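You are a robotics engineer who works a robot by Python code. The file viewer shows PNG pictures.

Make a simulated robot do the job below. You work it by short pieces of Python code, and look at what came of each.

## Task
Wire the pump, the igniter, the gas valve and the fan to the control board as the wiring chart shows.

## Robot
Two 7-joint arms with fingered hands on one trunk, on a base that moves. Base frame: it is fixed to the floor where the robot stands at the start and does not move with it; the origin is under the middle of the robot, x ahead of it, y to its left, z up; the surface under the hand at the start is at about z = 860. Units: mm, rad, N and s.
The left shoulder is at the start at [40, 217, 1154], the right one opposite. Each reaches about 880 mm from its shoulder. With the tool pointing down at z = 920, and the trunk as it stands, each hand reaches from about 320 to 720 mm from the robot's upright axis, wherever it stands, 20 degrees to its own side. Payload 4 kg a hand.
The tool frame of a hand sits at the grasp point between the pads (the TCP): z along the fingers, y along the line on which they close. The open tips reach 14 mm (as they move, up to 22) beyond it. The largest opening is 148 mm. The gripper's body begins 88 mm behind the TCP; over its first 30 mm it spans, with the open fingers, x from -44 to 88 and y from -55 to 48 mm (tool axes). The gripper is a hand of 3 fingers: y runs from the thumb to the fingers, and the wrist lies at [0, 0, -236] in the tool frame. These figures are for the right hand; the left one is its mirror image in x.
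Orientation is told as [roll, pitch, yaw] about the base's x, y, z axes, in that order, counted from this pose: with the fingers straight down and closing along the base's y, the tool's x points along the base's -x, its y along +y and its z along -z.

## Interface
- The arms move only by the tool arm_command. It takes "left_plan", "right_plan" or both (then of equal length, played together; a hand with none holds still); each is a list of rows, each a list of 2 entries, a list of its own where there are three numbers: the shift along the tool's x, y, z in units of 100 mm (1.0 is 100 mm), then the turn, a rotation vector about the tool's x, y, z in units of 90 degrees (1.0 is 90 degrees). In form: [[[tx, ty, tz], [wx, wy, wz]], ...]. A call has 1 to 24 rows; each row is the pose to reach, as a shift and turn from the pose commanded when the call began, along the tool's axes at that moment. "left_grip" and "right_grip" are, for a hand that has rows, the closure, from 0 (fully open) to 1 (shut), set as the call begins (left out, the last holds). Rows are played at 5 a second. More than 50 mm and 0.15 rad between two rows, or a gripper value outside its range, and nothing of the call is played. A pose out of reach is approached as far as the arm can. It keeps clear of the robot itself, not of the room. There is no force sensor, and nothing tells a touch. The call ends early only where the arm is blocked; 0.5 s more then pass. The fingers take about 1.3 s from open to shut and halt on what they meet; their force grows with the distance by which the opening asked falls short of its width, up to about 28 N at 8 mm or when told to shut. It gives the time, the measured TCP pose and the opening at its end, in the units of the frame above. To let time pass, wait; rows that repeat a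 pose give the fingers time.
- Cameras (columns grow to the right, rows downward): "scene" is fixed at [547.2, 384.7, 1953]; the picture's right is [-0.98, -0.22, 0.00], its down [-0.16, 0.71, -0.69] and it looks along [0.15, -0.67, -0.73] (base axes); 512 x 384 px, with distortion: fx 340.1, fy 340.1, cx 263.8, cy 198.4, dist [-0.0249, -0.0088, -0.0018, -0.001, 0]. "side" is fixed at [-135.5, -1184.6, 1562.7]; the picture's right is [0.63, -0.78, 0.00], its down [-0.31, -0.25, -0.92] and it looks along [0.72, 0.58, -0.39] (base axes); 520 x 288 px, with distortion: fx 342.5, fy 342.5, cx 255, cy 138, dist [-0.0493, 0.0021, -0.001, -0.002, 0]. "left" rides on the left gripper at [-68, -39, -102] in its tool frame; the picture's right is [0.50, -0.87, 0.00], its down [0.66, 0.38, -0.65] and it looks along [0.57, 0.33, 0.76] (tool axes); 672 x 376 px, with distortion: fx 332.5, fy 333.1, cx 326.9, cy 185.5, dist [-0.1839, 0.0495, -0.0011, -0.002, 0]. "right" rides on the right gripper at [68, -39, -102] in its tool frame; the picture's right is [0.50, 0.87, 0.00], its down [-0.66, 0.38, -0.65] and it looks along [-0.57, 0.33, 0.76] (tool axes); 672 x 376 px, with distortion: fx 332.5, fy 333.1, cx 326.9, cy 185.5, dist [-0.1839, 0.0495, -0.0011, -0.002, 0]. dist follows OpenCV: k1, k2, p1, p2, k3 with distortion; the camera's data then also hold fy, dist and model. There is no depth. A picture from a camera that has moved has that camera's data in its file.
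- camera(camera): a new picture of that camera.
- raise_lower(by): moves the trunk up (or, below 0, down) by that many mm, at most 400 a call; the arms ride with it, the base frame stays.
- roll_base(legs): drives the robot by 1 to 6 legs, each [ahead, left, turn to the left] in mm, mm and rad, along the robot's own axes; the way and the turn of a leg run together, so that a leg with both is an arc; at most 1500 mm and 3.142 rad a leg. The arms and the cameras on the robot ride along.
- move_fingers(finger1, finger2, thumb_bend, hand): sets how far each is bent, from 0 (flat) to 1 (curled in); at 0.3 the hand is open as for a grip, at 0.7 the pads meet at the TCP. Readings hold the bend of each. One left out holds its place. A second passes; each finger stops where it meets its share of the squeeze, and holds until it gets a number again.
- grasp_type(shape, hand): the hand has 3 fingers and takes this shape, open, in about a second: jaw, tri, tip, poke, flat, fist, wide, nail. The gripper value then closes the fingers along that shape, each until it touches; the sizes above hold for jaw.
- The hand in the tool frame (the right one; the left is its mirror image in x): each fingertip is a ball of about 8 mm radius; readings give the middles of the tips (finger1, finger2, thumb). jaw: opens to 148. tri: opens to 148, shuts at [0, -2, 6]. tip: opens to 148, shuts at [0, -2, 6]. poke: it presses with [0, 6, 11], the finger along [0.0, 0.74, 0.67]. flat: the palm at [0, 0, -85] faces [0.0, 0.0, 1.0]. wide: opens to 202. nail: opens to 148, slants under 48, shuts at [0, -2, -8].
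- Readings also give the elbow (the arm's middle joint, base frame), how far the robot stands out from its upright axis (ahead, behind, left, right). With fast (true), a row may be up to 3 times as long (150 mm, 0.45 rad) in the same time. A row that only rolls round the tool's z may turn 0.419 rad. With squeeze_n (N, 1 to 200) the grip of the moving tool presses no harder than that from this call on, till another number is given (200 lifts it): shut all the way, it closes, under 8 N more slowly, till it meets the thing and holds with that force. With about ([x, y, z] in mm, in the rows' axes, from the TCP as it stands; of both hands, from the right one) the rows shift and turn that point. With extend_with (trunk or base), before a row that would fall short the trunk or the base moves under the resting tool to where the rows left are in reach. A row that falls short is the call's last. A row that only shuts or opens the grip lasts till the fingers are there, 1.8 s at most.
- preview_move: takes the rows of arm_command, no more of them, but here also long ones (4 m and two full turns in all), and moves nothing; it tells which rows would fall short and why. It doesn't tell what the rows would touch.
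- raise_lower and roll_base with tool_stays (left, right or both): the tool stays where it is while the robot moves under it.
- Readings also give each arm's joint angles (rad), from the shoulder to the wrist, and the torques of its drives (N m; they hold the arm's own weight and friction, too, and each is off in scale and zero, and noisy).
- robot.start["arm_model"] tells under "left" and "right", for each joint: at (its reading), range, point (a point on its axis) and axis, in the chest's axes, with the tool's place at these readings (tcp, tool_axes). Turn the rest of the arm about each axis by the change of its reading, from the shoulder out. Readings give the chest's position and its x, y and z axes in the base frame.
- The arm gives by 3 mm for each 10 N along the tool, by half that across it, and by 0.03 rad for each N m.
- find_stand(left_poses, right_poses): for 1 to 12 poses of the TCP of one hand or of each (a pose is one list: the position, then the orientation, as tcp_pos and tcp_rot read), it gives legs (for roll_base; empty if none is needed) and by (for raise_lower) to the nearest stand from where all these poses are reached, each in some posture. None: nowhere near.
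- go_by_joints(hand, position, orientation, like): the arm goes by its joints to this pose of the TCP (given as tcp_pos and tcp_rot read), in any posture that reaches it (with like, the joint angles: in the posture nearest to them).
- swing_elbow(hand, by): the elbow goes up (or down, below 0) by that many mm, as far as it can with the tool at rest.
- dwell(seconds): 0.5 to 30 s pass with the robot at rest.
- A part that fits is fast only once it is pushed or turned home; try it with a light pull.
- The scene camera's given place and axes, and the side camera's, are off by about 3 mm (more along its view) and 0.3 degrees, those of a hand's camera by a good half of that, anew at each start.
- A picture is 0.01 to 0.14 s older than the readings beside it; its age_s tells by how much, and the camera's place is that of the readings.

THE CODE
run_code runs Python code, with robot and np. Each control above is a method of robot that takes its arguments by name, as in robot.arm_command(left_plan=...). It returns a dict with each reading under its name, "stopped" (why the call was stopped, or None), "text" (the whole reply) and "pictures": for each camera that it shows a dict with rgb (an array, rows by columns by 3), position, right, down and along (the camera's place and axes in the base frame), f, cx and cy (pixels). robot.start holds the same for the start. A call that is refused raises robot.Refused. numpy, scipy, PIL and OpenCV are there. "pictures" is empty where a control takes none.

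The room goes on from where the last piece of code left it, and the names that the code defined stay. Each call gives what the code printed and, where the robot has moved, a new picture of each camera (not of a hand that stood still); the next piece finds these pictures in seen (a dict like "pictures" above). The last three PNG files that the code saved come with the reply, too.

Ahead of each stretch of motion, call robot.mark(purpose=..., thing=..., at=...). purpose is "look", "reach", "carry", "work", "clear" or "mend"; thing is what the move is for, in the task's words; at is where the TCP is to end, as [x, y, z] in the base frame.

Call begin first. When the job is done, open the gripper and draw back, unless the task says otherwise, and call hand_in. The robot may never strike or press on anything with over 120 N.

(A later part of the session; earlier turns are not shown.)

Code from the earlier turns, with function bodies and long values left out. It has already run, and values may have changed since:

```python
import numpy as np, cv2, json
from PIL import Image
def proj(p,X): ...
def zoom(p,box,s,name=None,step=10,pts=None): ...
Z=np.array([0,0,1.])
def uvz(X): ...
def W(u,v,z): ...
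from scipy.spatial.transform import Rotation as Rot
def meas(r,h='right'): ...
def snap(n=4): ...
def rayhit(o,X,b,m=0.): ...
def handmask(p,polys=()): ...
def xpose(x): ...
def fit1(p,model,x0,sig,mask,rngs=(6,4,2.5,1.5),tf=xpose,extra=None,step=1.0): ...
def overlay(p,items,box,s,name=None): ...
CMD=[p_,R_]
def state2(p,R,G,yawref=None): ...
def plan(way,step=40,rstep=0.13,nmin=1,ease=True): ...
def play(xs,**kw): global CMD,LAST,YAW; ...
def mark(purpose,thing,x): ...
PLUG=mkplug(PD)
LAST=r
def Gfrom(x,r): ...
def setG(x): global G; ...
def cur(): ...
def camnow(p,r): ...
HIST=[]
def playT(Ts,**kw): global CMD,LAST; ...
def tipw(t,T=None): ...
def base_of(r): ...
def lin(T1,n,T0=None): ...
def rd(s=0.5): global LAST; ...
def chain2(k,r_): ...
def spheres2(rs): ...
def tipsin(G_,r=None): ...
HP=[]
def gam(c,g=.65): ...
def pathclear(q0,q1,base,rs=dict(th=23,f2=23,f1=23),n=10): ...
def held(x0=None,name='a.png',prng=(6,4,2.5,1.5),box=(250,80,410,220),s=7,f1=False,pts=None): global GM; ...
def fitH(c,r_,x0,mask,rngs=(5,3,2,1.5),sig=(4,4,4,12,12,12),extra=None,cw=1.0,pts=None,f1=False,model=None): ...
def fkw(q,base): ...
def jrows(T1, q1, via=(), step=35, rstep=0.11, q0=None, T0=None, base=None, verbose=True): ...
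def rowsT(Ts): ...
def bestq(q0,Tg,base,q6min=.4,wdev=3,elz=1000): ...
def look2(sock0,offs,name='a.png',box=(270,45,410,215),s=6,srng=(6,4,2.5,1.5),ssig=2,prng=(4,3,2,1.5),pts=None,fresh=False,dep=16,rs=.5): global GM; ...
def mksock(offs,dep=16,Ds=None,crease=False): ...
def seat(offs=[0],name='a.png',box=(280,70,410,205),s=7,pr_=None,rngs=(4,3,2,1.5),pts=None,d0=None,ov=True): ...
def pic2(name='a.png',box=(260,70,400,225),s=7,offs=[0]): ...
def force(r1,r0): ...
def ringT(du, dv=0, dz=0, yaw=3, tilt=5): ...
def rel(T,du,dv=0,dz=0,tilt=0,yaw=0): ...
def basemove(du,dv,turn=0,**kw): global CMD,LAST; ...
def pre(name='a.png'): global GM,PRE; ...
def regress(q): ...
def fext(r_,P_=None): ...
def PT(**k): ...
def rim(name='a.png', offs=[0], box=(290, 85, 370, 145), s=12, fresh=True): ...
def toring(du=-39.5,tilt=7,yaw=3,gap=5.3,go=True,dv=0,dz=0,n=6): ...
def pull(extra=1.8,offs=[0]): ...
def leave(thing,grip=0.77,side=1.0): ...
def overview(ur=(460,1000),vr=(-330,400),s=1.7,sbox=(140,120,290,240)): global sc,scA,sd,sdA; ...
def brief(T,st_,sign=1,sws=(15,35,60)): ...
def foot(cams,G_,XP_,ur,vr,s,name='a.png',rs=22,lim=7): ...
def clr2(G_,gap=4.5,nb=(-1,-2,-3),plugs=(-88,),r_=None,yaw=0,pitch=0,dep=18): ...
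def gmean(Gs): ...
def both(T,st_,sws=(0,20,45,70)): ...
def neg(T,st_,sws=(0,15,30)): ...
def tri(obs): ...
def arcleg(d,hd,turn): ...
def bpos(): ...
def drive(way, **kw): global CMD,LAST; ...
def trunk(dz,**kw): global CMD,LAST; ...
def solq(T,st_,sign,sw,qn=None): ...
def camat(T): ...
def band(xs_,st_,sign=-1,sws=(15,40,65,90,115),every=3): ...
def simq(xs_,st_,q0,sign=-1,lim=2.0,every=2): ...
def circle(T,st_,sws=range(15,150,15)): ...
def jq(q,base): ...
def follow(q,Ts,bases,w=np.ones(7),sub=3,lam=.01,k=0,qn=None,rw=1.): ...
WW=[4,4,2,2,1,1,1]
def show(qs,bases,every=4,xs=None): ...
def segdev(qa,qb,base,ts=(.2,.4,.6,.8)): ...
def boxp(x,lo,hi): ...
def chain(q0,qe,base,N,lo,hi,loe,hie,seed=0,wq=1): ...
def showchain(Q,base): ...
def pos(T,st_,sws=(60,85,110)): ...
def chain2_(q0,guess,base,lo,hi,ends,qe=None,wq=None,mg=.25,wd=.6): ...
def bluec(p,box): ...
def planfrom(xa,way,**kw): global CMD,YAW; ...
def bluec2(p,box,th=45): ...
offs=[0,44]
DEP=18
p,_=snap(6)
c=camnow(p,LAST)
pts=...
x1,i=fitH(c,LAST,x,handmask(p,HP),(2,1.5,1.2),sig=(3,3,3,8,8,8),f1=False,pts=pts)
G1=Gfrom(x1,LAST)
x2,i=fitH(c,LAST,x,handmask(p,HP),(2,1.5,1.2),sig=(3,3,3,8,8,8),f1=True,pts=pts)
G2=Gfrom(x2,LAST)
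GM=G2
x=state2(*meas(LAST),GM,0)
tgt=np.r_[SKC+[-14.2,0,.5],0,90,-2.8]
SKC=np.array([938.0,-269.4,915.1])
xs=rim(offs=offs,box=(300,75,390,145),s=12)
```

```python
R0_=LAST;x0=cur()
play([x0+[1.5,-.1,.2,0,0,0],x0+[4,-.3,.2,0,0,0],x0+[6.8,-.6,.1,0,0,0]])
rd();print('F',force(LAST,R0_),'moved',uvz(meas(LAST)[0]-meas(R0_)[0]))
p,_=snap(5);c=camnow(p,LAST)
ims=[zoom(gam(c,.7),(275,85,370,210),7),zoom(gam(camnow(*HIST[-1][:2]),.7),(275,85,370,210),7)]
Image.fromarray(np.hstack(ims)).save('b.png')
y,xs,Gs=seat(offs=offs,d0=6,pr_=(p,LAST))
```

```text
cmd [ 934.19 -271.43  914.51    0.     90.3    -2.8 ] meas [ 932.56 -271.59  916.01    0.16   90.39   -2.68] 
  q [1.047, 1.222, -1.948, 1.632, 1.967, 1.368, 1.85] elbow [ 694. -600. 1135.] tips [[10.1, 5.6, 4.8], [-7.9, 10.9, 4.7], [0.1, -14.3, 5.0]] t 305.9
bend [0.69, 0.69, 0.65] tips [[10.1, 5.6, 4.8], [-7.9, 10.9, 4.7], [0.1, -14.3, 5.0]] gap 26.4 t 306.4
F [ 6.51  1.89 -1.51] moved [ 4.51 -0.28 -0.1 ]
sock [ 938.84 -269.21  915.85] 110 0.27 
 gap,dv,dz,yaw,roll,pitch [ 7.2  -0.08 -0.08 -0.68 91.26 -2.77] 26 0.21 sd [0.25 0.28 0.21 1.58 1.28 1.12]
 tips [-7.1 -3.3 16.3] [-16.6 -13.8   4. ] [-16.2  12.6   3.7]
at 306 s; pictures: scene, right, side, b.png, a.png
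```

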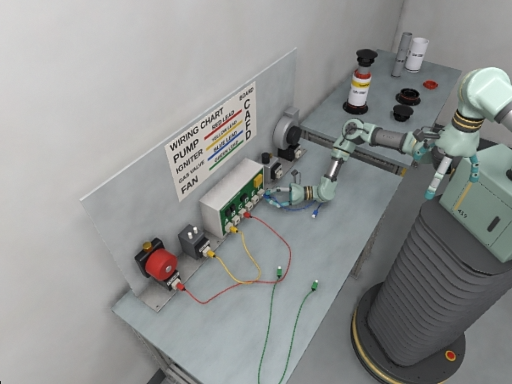

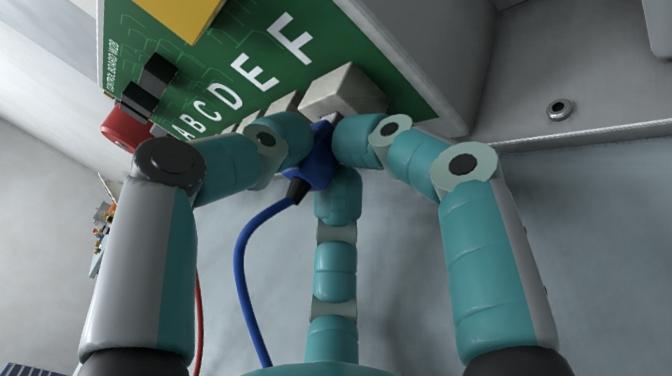

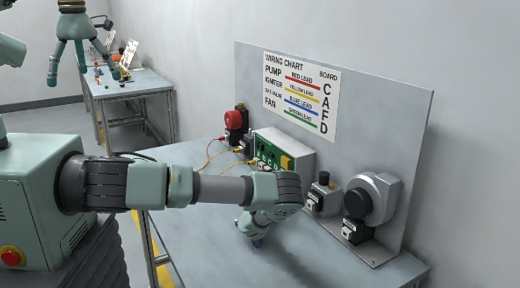

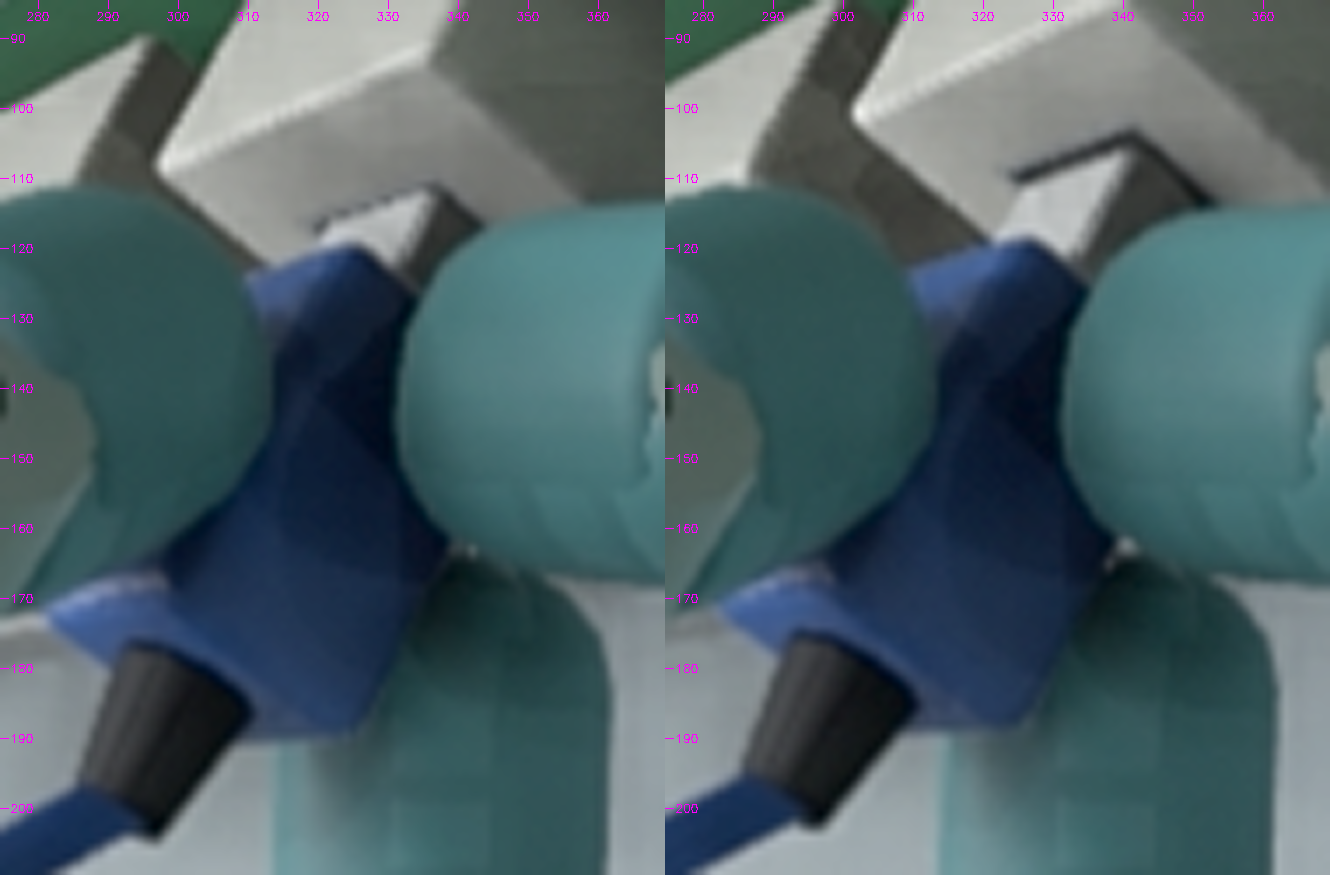

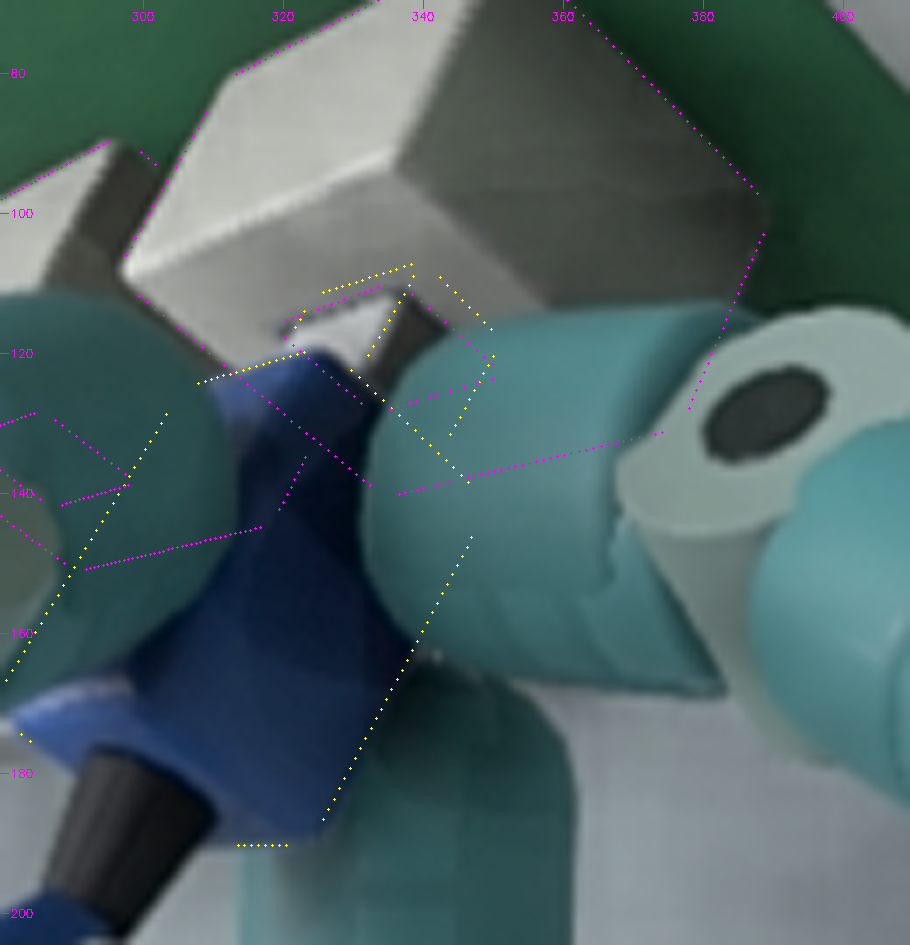

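```python
x1=cur()
play([x1+[1.0,-.3,-.2,0,0,0],x1+[2.2,-.6,-.4,0,0,0]])
rd();print('F',force(LAST,R0_),'moved',uvz(meas(LAST)[0]-meas(R0_)[0]))
p,_=snap(5);c=camnow(p,LAST)
y,xs,Gs=seat(offs=offs,d0=6,pr_=(p,LAST),box=(270,75,400,210))
```

```text
cmd [ 936.39 -272.03  914.11    0.     90.3    -2.8 ] meas [ 933.22 -272.73  915.31    0.16   90.44   -2.71] 
  q [1.047, 1.223, -1.948, 1.627, 1.967, 1.36, 1.861] elbow [ 694. -600. 1135.] tips [[10.1, 5.6, 4.8], [-8.1, 9.8, 4.1], [0.1, -14.3, 5.0]] t 307.1
bend [0.69, 0.69, 0.65] tips [[10.1, 5.6, 4.8], [-8.1, 9.8, 4.1], [0.1, -14.3, 5.0]] gap 25.5 t 307.6
F [ 8.37  2.36 -1.62] moved [ 5.15 -1.64 -0.8 ]
sock [ 938.45 -269.41  915.05] 102 0.23 
 gap,dv,dz,yaw,roll,pitch [ 6.05 -0.06  0.    0.43 91.37 -1.41] 24 0.14 sd [0.27 0.28 0.21 1.47 1.28 1.33]
 tips [-7.6 -2.9 17.1] [-17.9 -12.2   4.6] [-16.1  13.2   4.3]
at 308 s; pictures: scene, side, a.png
```

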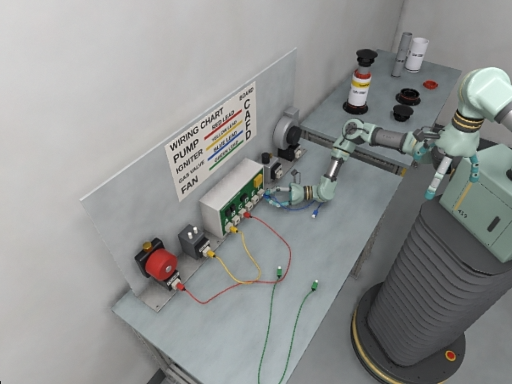

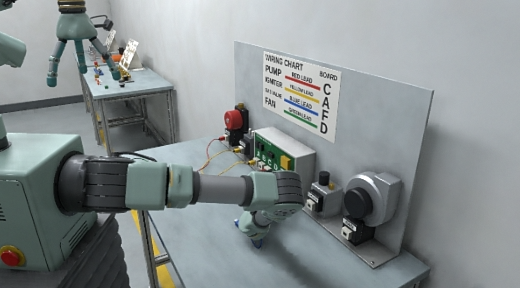

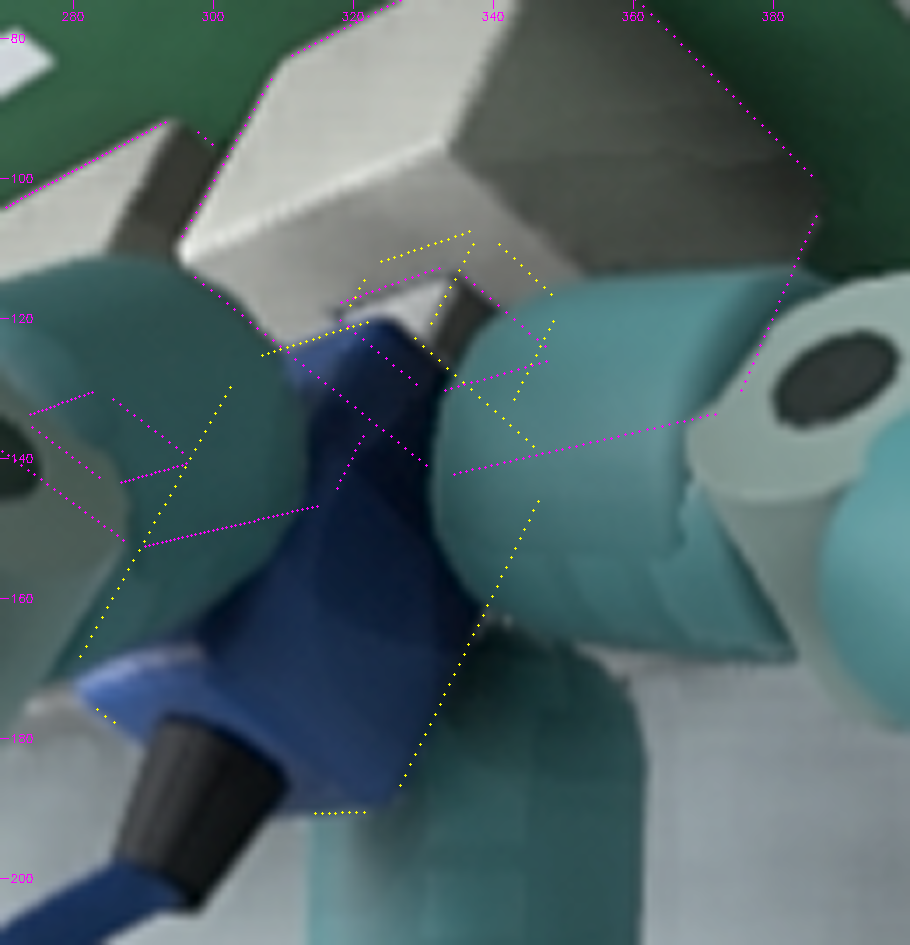

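```python
CMD[0]=CMD[0]+W(.9,-.45,1.7);print(uvz(CMD[0]-meas(LAST)[0]))
SKC=np.array([938.4,-269.5,915.4])
def toring2(du=-38.5,tilt=9,yaw=3,gap=6,bump=4,n=6,r=24,side=0):
    T0=(meas(LAST)[0]+W(-.5,side,0),CMD[1]);Tr=ringT(du,0,0,yaw,tilt);L=lin(Tr,n,T0)
    for k in range(n):
        a=bump*np.sin(np.pi*((k+1)/n)**.7);ax=np.cross(Z,L[k][1][:,2]);ax/=np.linalg.norm(ax);piv=L[k][0]+L[k][1]@(6*Z);Rr=Rot.from_rotvec(ax*np.radians(a)).as_matrix();L[k]=(piv+Rr@(L[k][0]-piv),Rr@L[k][1])
    nm,X,ra=spheres2(dict(th=r,f2=r,f1=r));t,R=xpose(np.r_[SKC+[-gap,0,0],0,90,0])
    for T in [T0]+L:
        Y=(T[0]+X@T[1].T-t)@R;d=np.linalg.norm(np.maximum(abs(Y-[-12.6,0,0])-[12.6,7.7,7.8],0),axis=1)-ra;dh=np.linalg.norm(np.maximum(abs(Y-[gap+7.2,0,0])-[7.2,12.9,15.1],0),axis=1)-ra;k=nm!='wrist'
        print('  plug %.1f %s housing %.1f %s table %.1f wrist'%(d.min(),nm[d.argmin()],dh.min(),nm[dh.argmin()],(Y[:,1]+55-ra)[k].min()),uvz(T[0]-236*T[1][:,2]).round())
    print(follow(np.array(LAST['right_joint angles']),L,base_of(LAST),WW)[-1].round(2));return T0,L,Tr
T0,L,Tr=toring2()
```

```text
[3.84 0.54 0.65]
  plug 1.8 f22 housing 4.8 f12 table 8.7 wrist [ 723. -419.  923.]
  plug 2.4 f22 housing 8.1 f12 table 11.3 wrist [ 709. -398.  944.]
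  plug 3.5 f22 housing 11.9 f12 table 12.1 wrist [ 697. -376.  954.]
  plug 4.8 f22 housing 16.1 f12 table 11.7 wrist [ 685. -353.  958.]
  plug 5.5 th2 housing 20.6 f12 table 10.5 wrist [ 676. -330.  959.]
  plug 5.5 th2 housing 25.3 f12 table 8.8 wrist [ 667. -306.  957.]
  plug 6.3 th2 housing 28.7 th2 table 6.8 wrist [ 661. -282.  953.]
[ 1.12  0.97 -1.85  1.67  2.34  2.05  0.98]
at 308 s; pictures: none, as the robot has not moved
```

```python
robot.mark(purpose='work',thing='press the blue plug home in socket F',at=Tr[0].round(1).tolist())
playT([T0,T0]+L,right_grip=0.79);print(LAST['right_joint angles'])
rd();R0_=LAST;c,xs=pic2(offs=offs)
def tipsrel(xs): print([(tipw(t)+SKC-xs[:3]).round(1) for t in LAST['right_fingertips']],'centre',(tipw([0,0,6])+SKC-xs[:3]).round(1))
tipsrel(xs)
```

```text
cmd-meas [0.33 0.14 1.14] tips [[20.2, 11.7, 4.5], [-21.7, 11.9, 6.3], [0.7, -23.9, 5.7]] tau [15.21, 3.77, 4.57, 0.8, -0.83, -0.2, 0.1] t 310.1
[1.199, 0.969, -1.946, 1.703, 2.356, 2.091, 1.005]
bend [0.62, 0.61, 0.62] tips [[20.2, 11.7, 4.5], [-21.7, 11.9, 6.3], [0.7, -23.9, 5.7]] gap 42.2 t 310.6
sock [ 938.96 -270.11  916.12] 131 0.2
[array([-38.6, -22.8,  -0.4]), array([-42.1,  13.3, -21.4]), array([-35.9,  12. ,  20.4])] centre [-38.4   0.6  -0.5]
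at 311 s; pictures: scene, right, side, a.png
```

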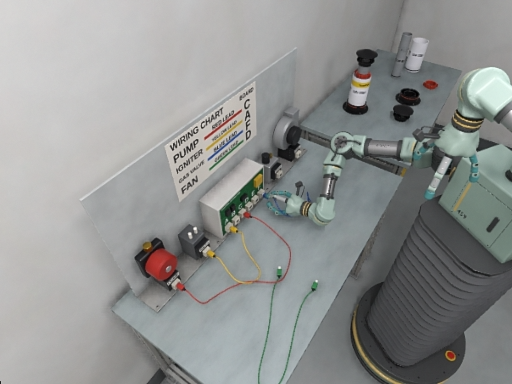

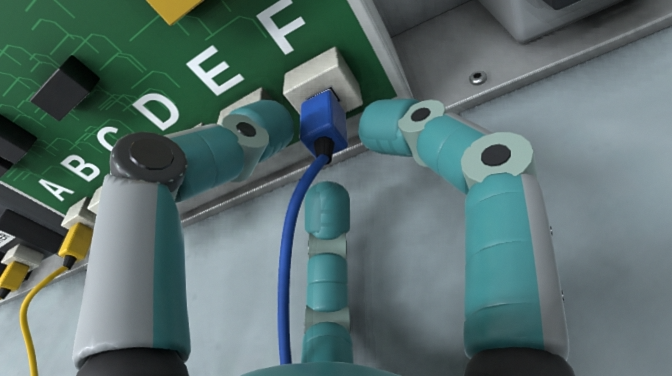

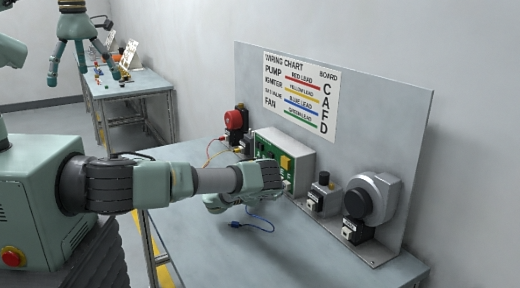

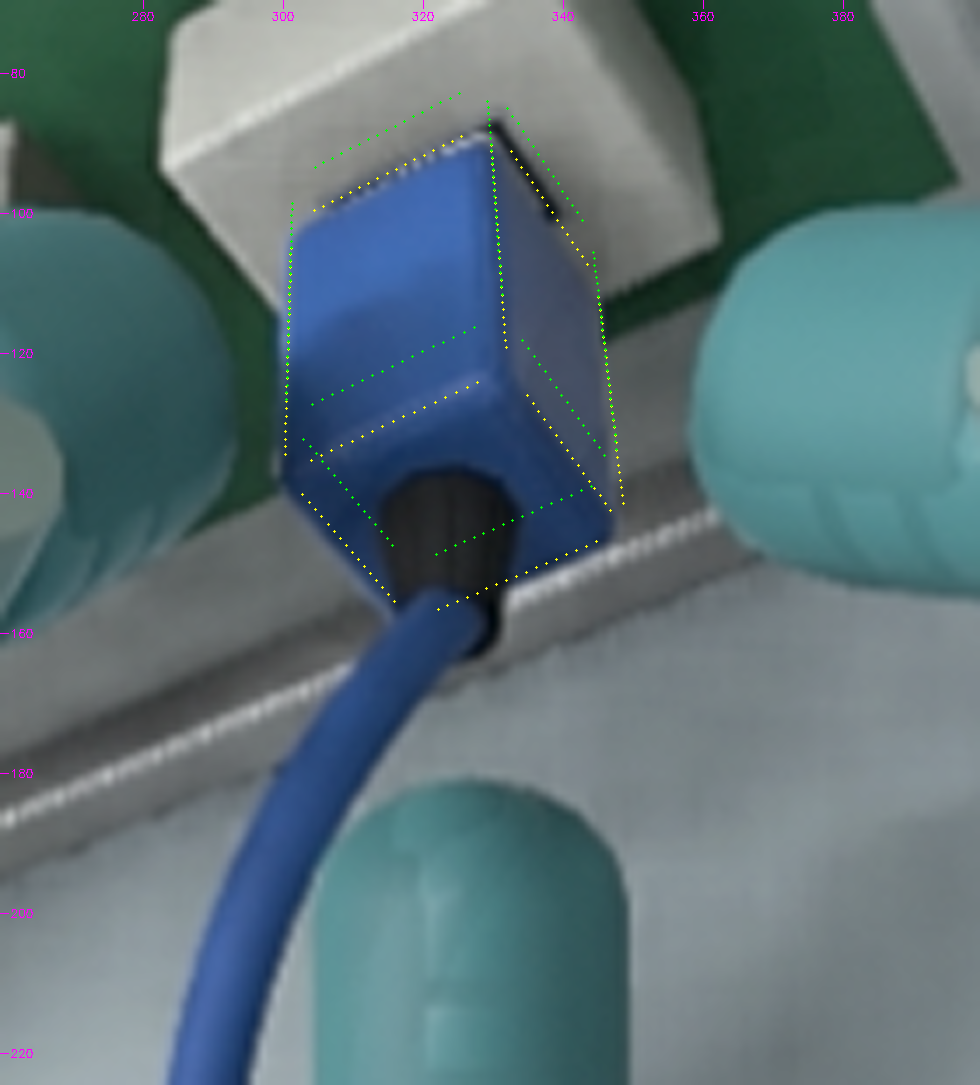

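```python
T0=rel((CMD[0].copy(),CMD[1].copy()),-1.2,-.3,0.4)
playT([T0,T0],right_grip=0.953,squeeze_n=28)
rd();R0_=LAST;c,xs=pic2(offs=offs);tipsrel(xs)
```

```text
cmd-meas [ 1.45 -0.33 -0.76] tips [[9.9, 4.2, 5.1], [-9.0, 6.0, 5.0], [-0.3, -10.6, 4.1]] tau [15.14, 4.03, 4.35, 0.38, -0.86, -0.09, 0.07] t 311.6
bend [0.69, 0.7, 0.68] tips [[9.9, 4.2, 5.1], [-7.1, 4.3, 5.0], [0.0, -9.2, 5.3]] gap 15.3 t 312.1
sock [ 937.78 -270.47  915.8 ] 187 0.23
[array([-41. ,  -9.8,   2.3]), array([-43.2,   4.8,  -6.2]), array([-40.5,   5.5,   8.8])] centre [-40.8   0.9   0.9]
at 312 s; pictures: scene, right, side, a.png
```

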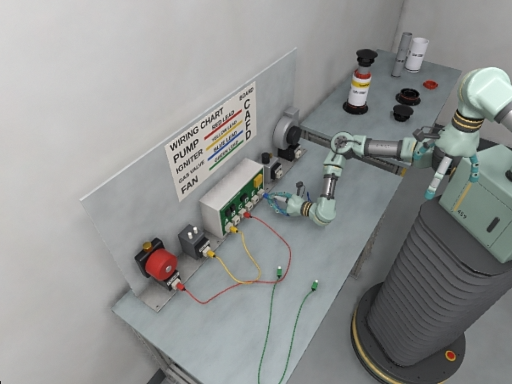

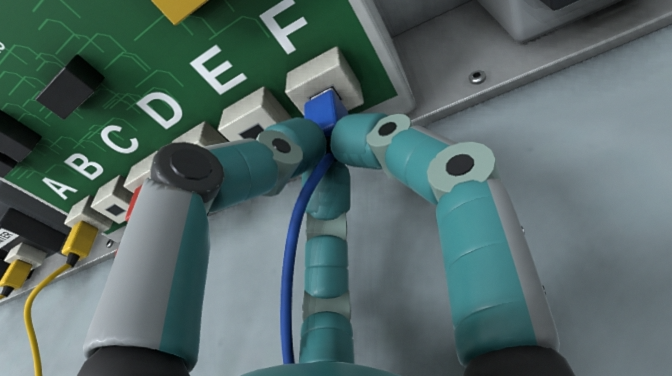

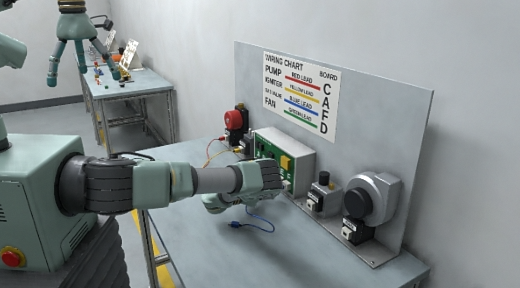

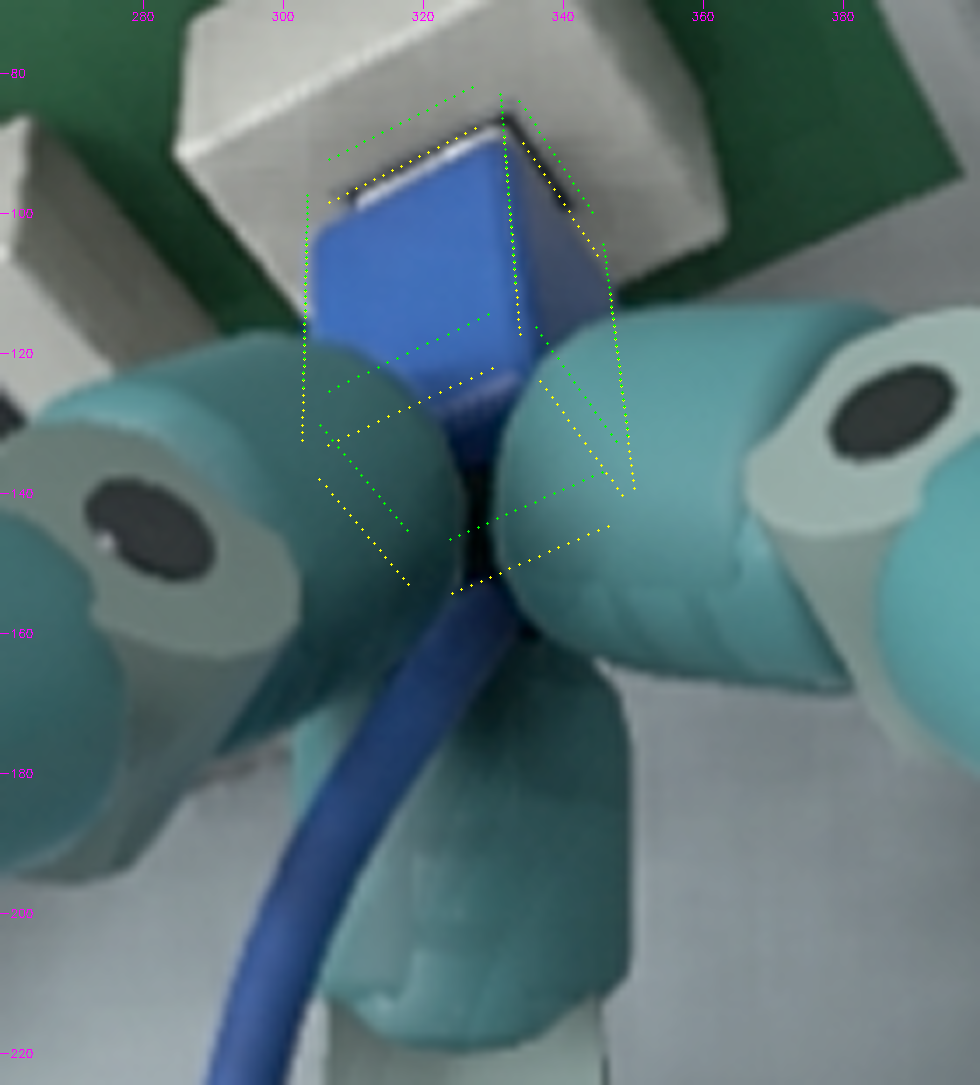

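```python
T0=(CMD[0].copy(),CMD[1].copy())
playT([rel(T0,2.3,.3,0),rel(T0,4.6,.2,0),rel(T0,7,-.2,-.2)])
rd();print('F',force(LAST,R0_));c,xs=pic2(offs=offs);tipsrel(xs)
```

```text
cmd-meas [ 4.66 -0.18  0.14] tips [[9.7, 6.2, 4.8], [-8.6, 5.0, 4.9], [0.0, -9.2, 5.3]] tau [15.6, 8.52, 4.4, -3.49, -0.63, 0.05, -0.01] t 313.4
bend [0.69, 0.69, 0.68] tips [[9.7, 6.2, 4.8], [-8.6, 5.0, 4.9], [0.0, -9.2, 5.3]] gap 16.6 t 313.9
F [12.31 -0.73 -1.85]
sock [ 938.98 -271.05  914.92] 179 0.21
[array([-38.8, -10. ,   0.4]), array([-40.9,   6.4,  -7.6]), array([-37.9,   6.2,   8.7])] centre [-38.2   1.6   0.7]
at 314 s; pictures: scene, side, a.png
```

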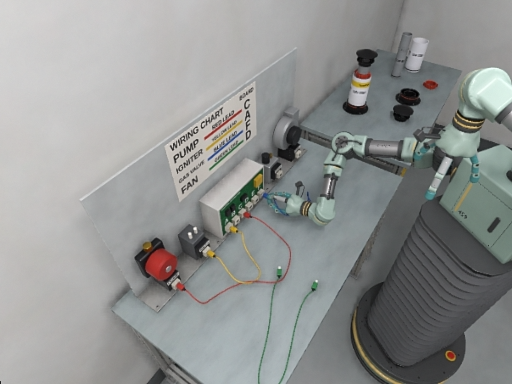

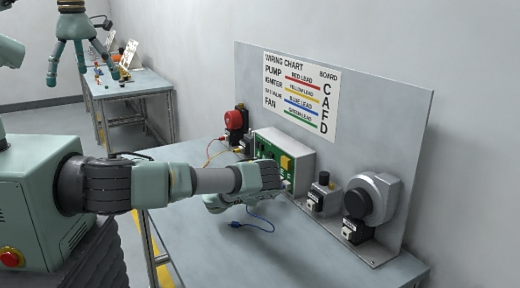

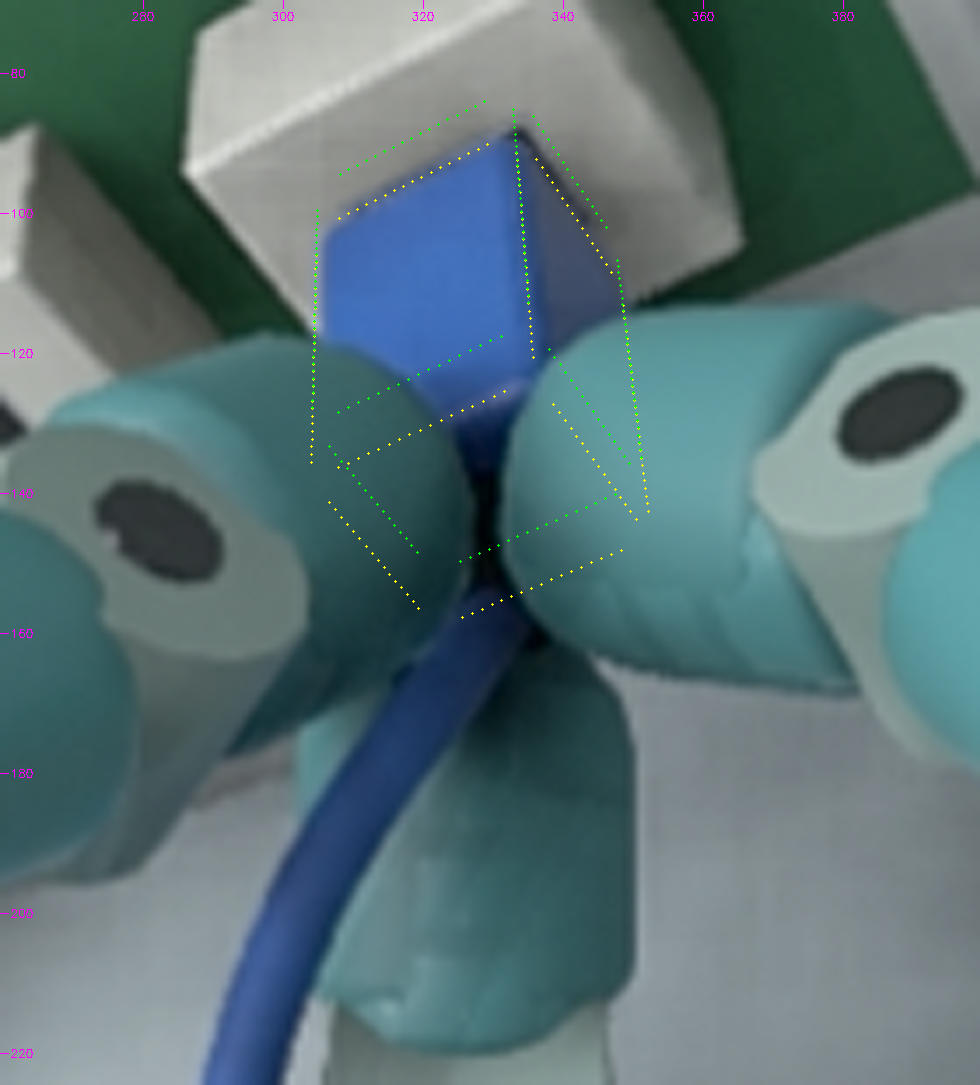

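```python
T0=(CMD[0].copy(),CMD[1].copy())
playT([rel(T0,2.3,.3,0),rel(T0,4.6,.4,-.1),rel(T0,7,.4,-.2)])
rd();print('F',force(LAST,R0_));c,xs=pic2(offs=offs);tipsrel(xs)
```

```text
cmd-meas [ 8.37 -0.43 -1.26] tips [[9.7, 6.2, 4.8], [-8.6, 5.0, 4.9], [-0.4, -9.7, 3.7]] tau [16.24, 9.55, 4.37, -5.98, -0.51, 0.0, 0.04] t 315.1
bend [0.69, 0.69, 0.68] tips [[9.7, 6.2, 4.8], [-8.6, 5.0, 4.9], [-0.1, -8.6, 4.7]] gap 16.0 t 315.6
F [18.88  0.36 -3.81]
sock [ 937.85 -270.61  915.86] 159 0.22
[array([-34.3,  -9.9,   0.8]), array([-36.4,   6.4,  -7.2]), array([-34.1,   6. ,   8.6])] centre [-33.7   1.6   1.1]
at 316 s; pictures: scene, right, side, a.png
```

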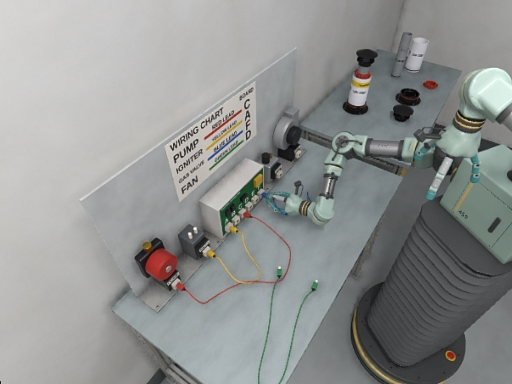

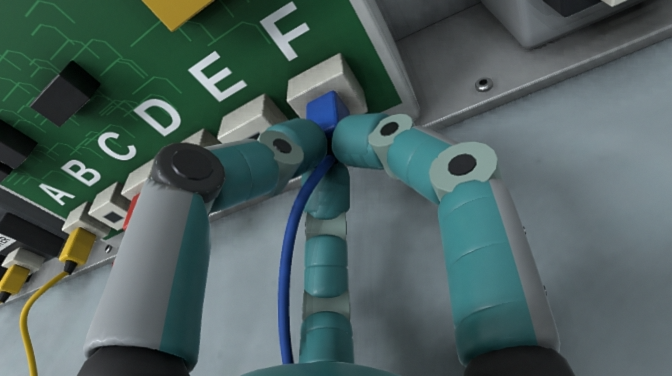

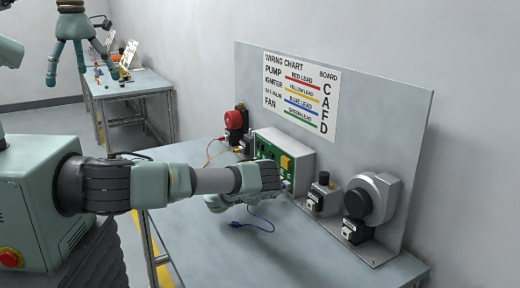

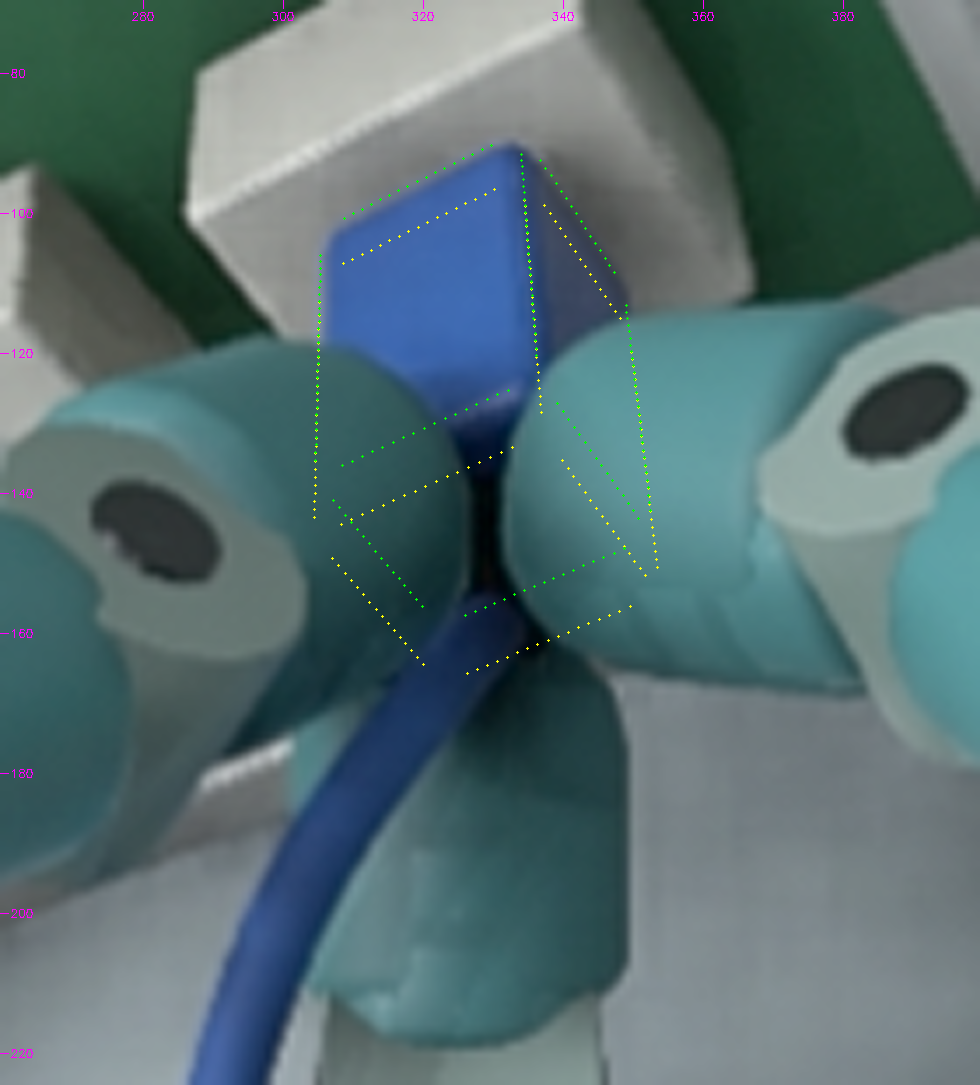

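```python
def gapfit(p,r_,offs,name=None):
    c=camnow(p,r_);m=handmask(p,HP);tt,RR=xpose(np.r_[SKC+[-3,0,0],0,90,0]);o=RR.T@(c['position']-tt)
    xs,j=fit1(c,mksock(offs,DEP),list(SKC)+[0,0,0],[.8,.8,.8,.25,.25,.25],m,(5,3,2,1.5),extra=lambda X:~rayhit(o,(X-tt)@RR,dict(c=np.array([-10.,0,0]),h=np.array([22,9.,9])),1.))
    # walk down the middle of the sleeve's top face and find where its colour begins
    out=[]
    for yv in (-4,0,4):
        ds=np.arange(3,-8,-.05);uv=proj(c,[W(*(xs[:3]+[d,yv,7.67])) for d in ds]).astype('f4')
        col=cv2.remap(c['rgb'].astype('f4'),uv[:,:1],uv[:,1:],cv2.INTER_LINEAR)[:,0];a=col[:10].mean(0);b=col[-30:].mean(0);t=(col-a)@(b-a)/((b-a)@(b-a));out.append(round(float(-ds[np.argmax(t>.5)]),2))
    return out
p,_=snap(6);print('F now',gapfit(p,LAST,offs))
sv=SKC.copy();SKC=np.array([938.0,-50.5,914.9])
for k,h in enumerate(HIST):
    if h[3] is not None and 242<h[1]['time_s']<249: print('A',h[1]['time_s'],gapfit(h[0],h[1],[0,-44]))
SKC=sv
for k,h in enumerate(HIST):
    if h[3] is not None and h[1]['time_s']>310: print('F',h[1]['time_s'],gapfit(h[0],h[1],offs))
```

```text
F now [1.35, 1.6, 1.75]
A 242.6 [5.8, 5.75, 5.75]
A 244.2 [5.6, 5.7, 5.9]
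A 245.9 [0.5, 0.7, 0.65]
A 247.1 [0.85, 1.05, 1.05]
A 247.8 [1.15, 1.25, 1.7]
F 310.6 [4.35, 4.25, 5.0]
F 312.1 [6.65, 6.45, 4.6]
F 313.9 [4.5, 4.7, 4.9]
F 315.6 [1.35, 1.6, 1.75]
at 316 s; pictures: none, as the robot has not moved
```

```python
pb=(p,LAST);T0=(CMD[0].copy(),CMD[1].copy())
playT([rel(T0,1.3,-.1,-.1),rel(T0,2.6,-.2,-.2)])
rd();print('F',force(LAST,R0_));c,xs=pic2(offs=offs);tipsrel(xs);print(gapfit(HIST[-1][0],LAST,offs))
Image.fromarray(np.hstack([zoom(gam(q_,.75),(280,70,375,135),9) for q_ in (pb[0],HIST[-1][0])])).save('b.png')
```

```text
cmd-meas [10.47 -0.72 -1.36] tips [[9.7, 6.2, 4.8], [-8.6, 5.0, 4.9], [-0.1, -8.6, 4.7]] tau [17.1, 10.1, 4.67, -7.33, -0.62, -0.28, 0.02] t 316.7
bend [0.69, 0.69, 0.68] tips [[9.7, 6.2, 4.8], [-8.6, 5.0, 4.9], [-0.3, -9.2, 3.2]] gap 16.5 t 317.2
F [22.91  1.28 -3.81]
sock [ 938.23 -270.96  915.04] 155 0.18
[array([-34. ,  -9.7,   1.2]), array([-36.1,   6.7,  -6.8]), array([-35.2,   6.7,   9.7])] centre [-33.4   1.9   1.5]
[1.3, 1.5, 1.55]
at 317 s; pictures: scene, side, a.png, b.png
```

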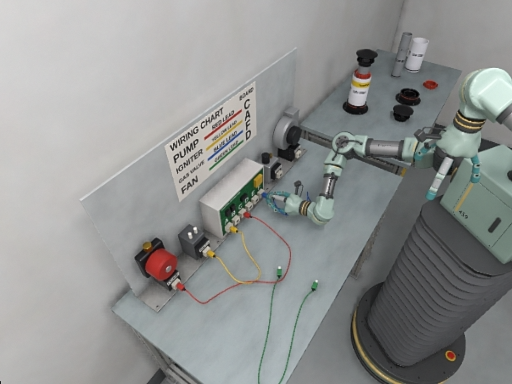

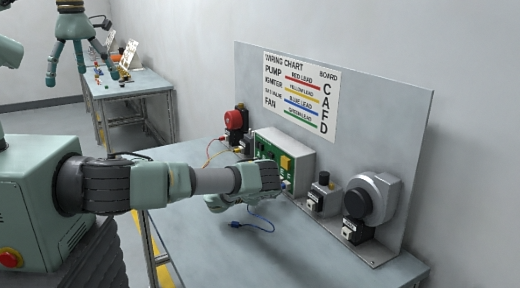

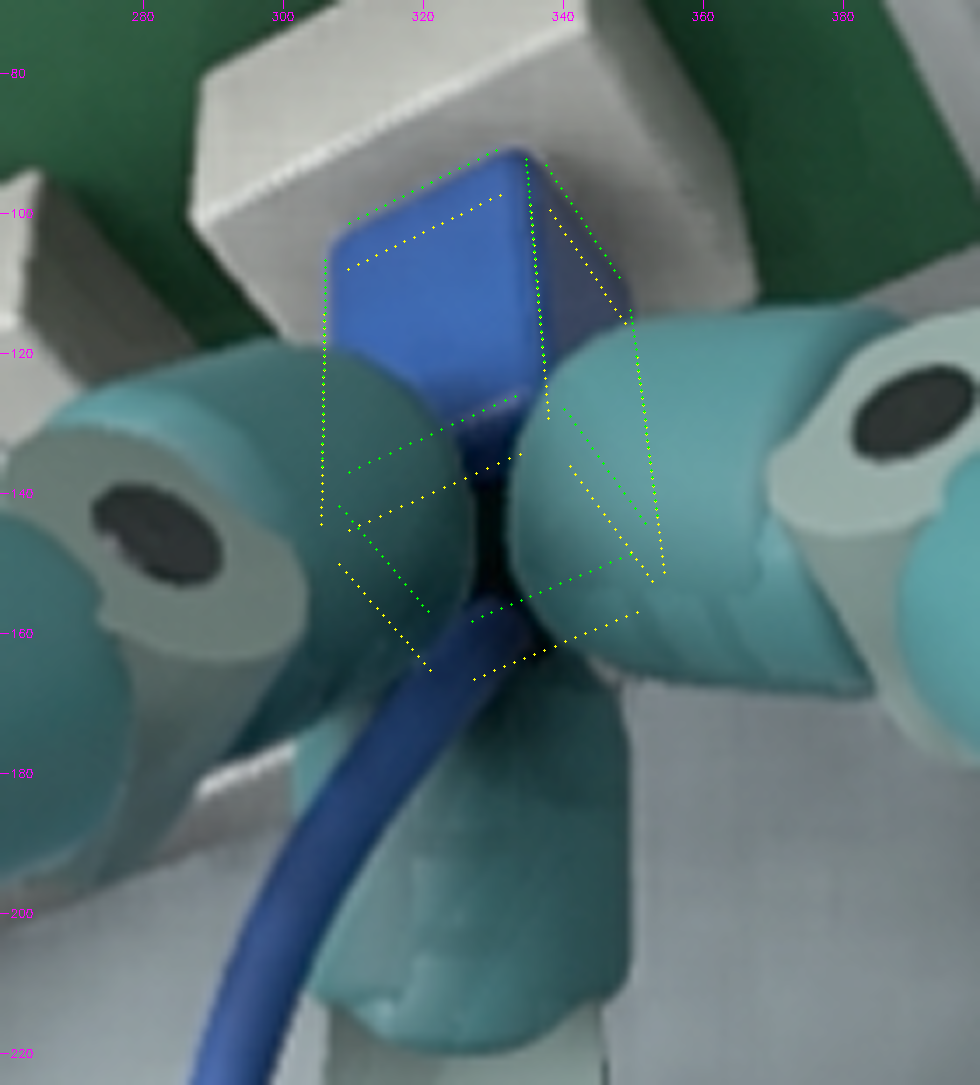

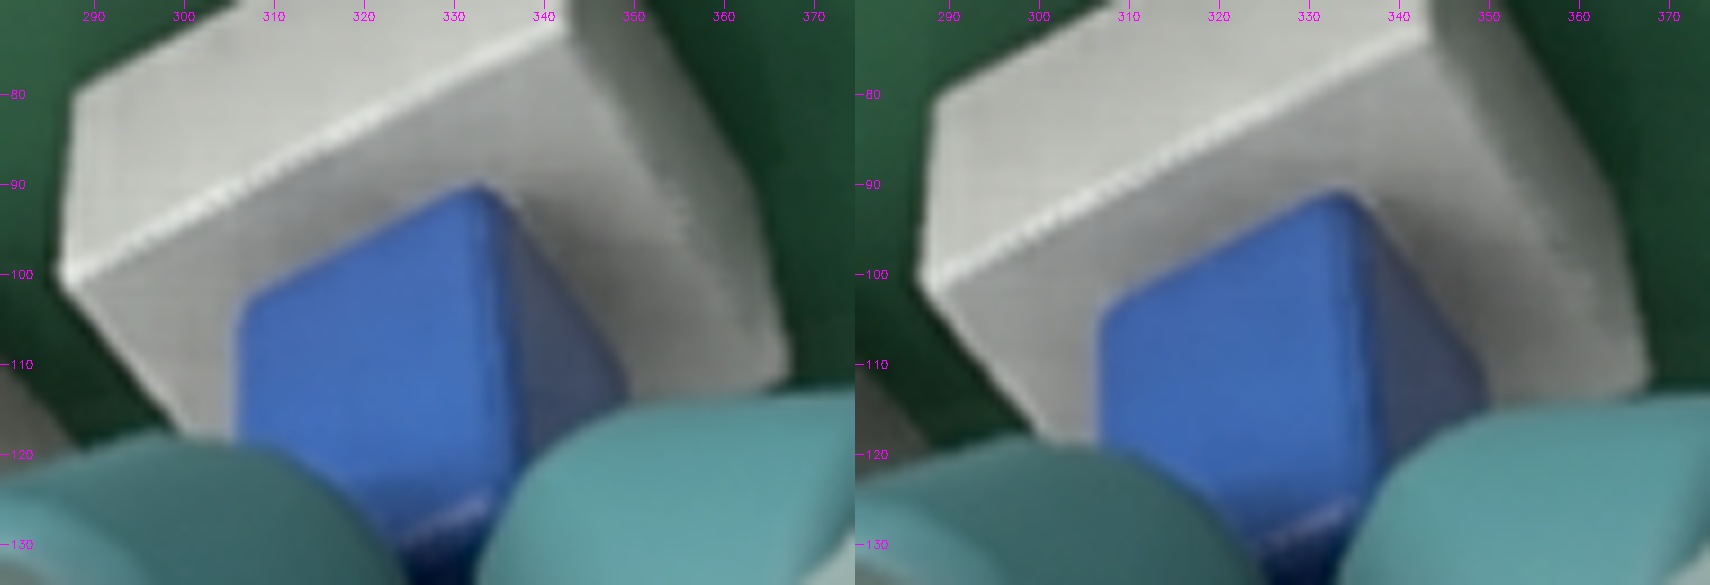

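```python
CMD[0]=CMD[0]+W(-.8,0,0)
robot.mark(purpose='work',thing='light pull on the blue plug in socket F',at=meas(LAST)[0].round(1).tolist())
c,xs=pull(extra=2.0,offs=offs);print(gapfit(HIST[-1][0],LAST,offs))
```

```text
cmd-meas [-1.22  0.06 -0.1 ] tips [[10.1, 5.0, 5.1], [-8.2, 4.0, 5.1], [-0.7, -8.3, 4.1]] tau [13.81, 3.36, 4.16, 0.95, -0.41, -0.14, 0.02] t 318.2
F [-3.42 -0.5  -0.58] [[10.1, 5.0, 5.1], [-8.2, 4.0, 5.1], [-0.7, -8.3, 4.1]]
sock [ 938.38 -270.34  915.41] 162 0.23
[1.25, 1.5, 1.65]
at 318 s; pictures: scene, left, side, a.png
```

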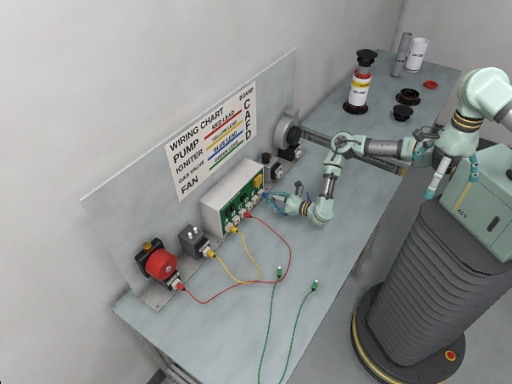

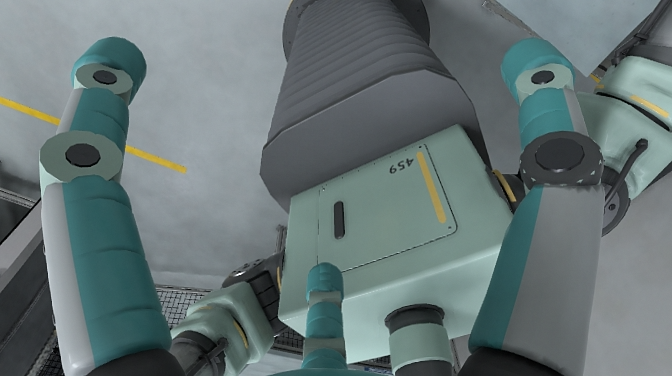

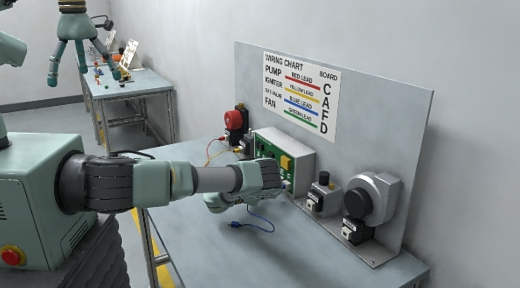

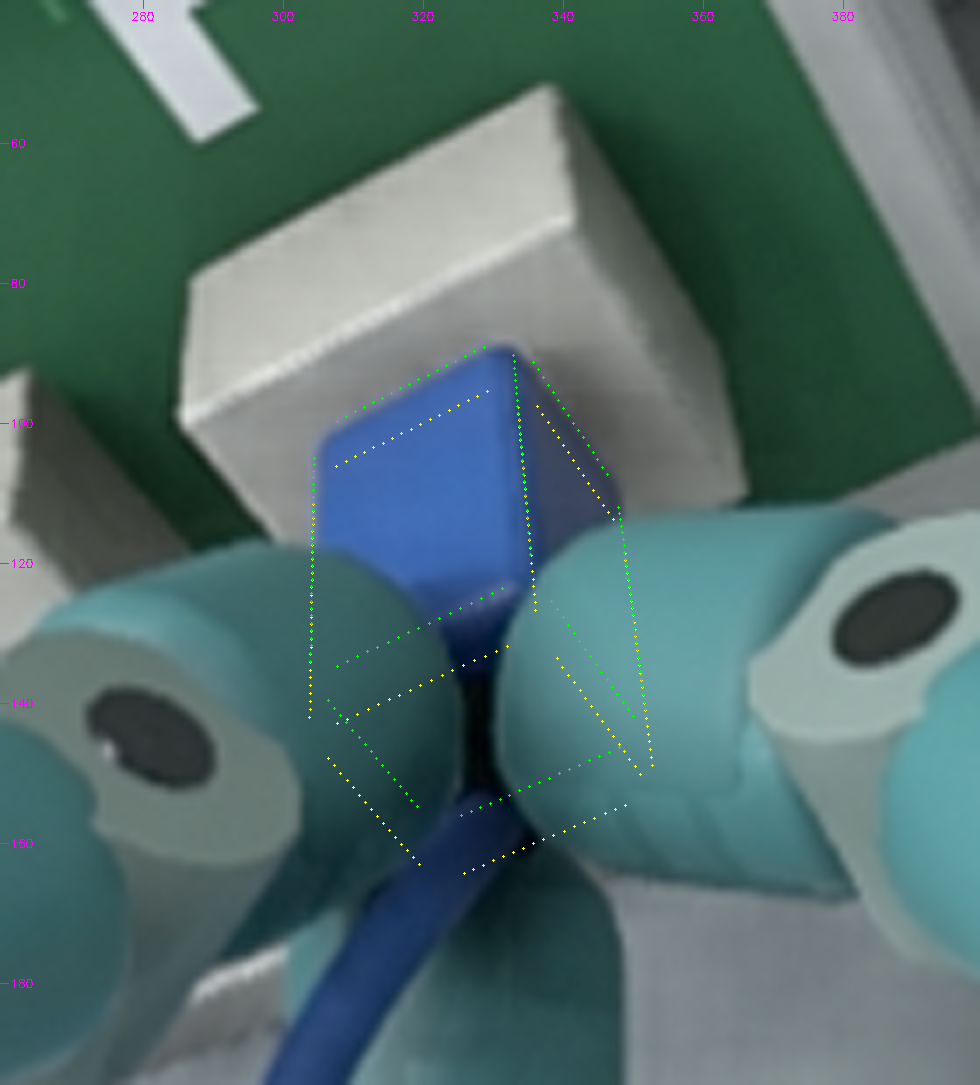

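```python
leave('blue plug in socket F')
overview(ur=(560,1000),vr=(-560,-60),s=2.2,sbox=(190,150,340,270))
```

```text
cmd-meas [-1.56  0.13 -0.39] tips [[20.4, 12.1, 5.7], [-21.3, 12.1, 5.8], [0.0, -24.3, 6.2]] tau [12.58, 2.53, 4.72, 1.79, -0.97, -0.17, -0.05] t 320.1
[1.339, 1.183, -1.958, 2.093, 2.321, 2.265, 0.798] [ 707.3  -570.06 1173.9 ]
at 320 s; pictures: scene, right, side, a.png, b.png
```

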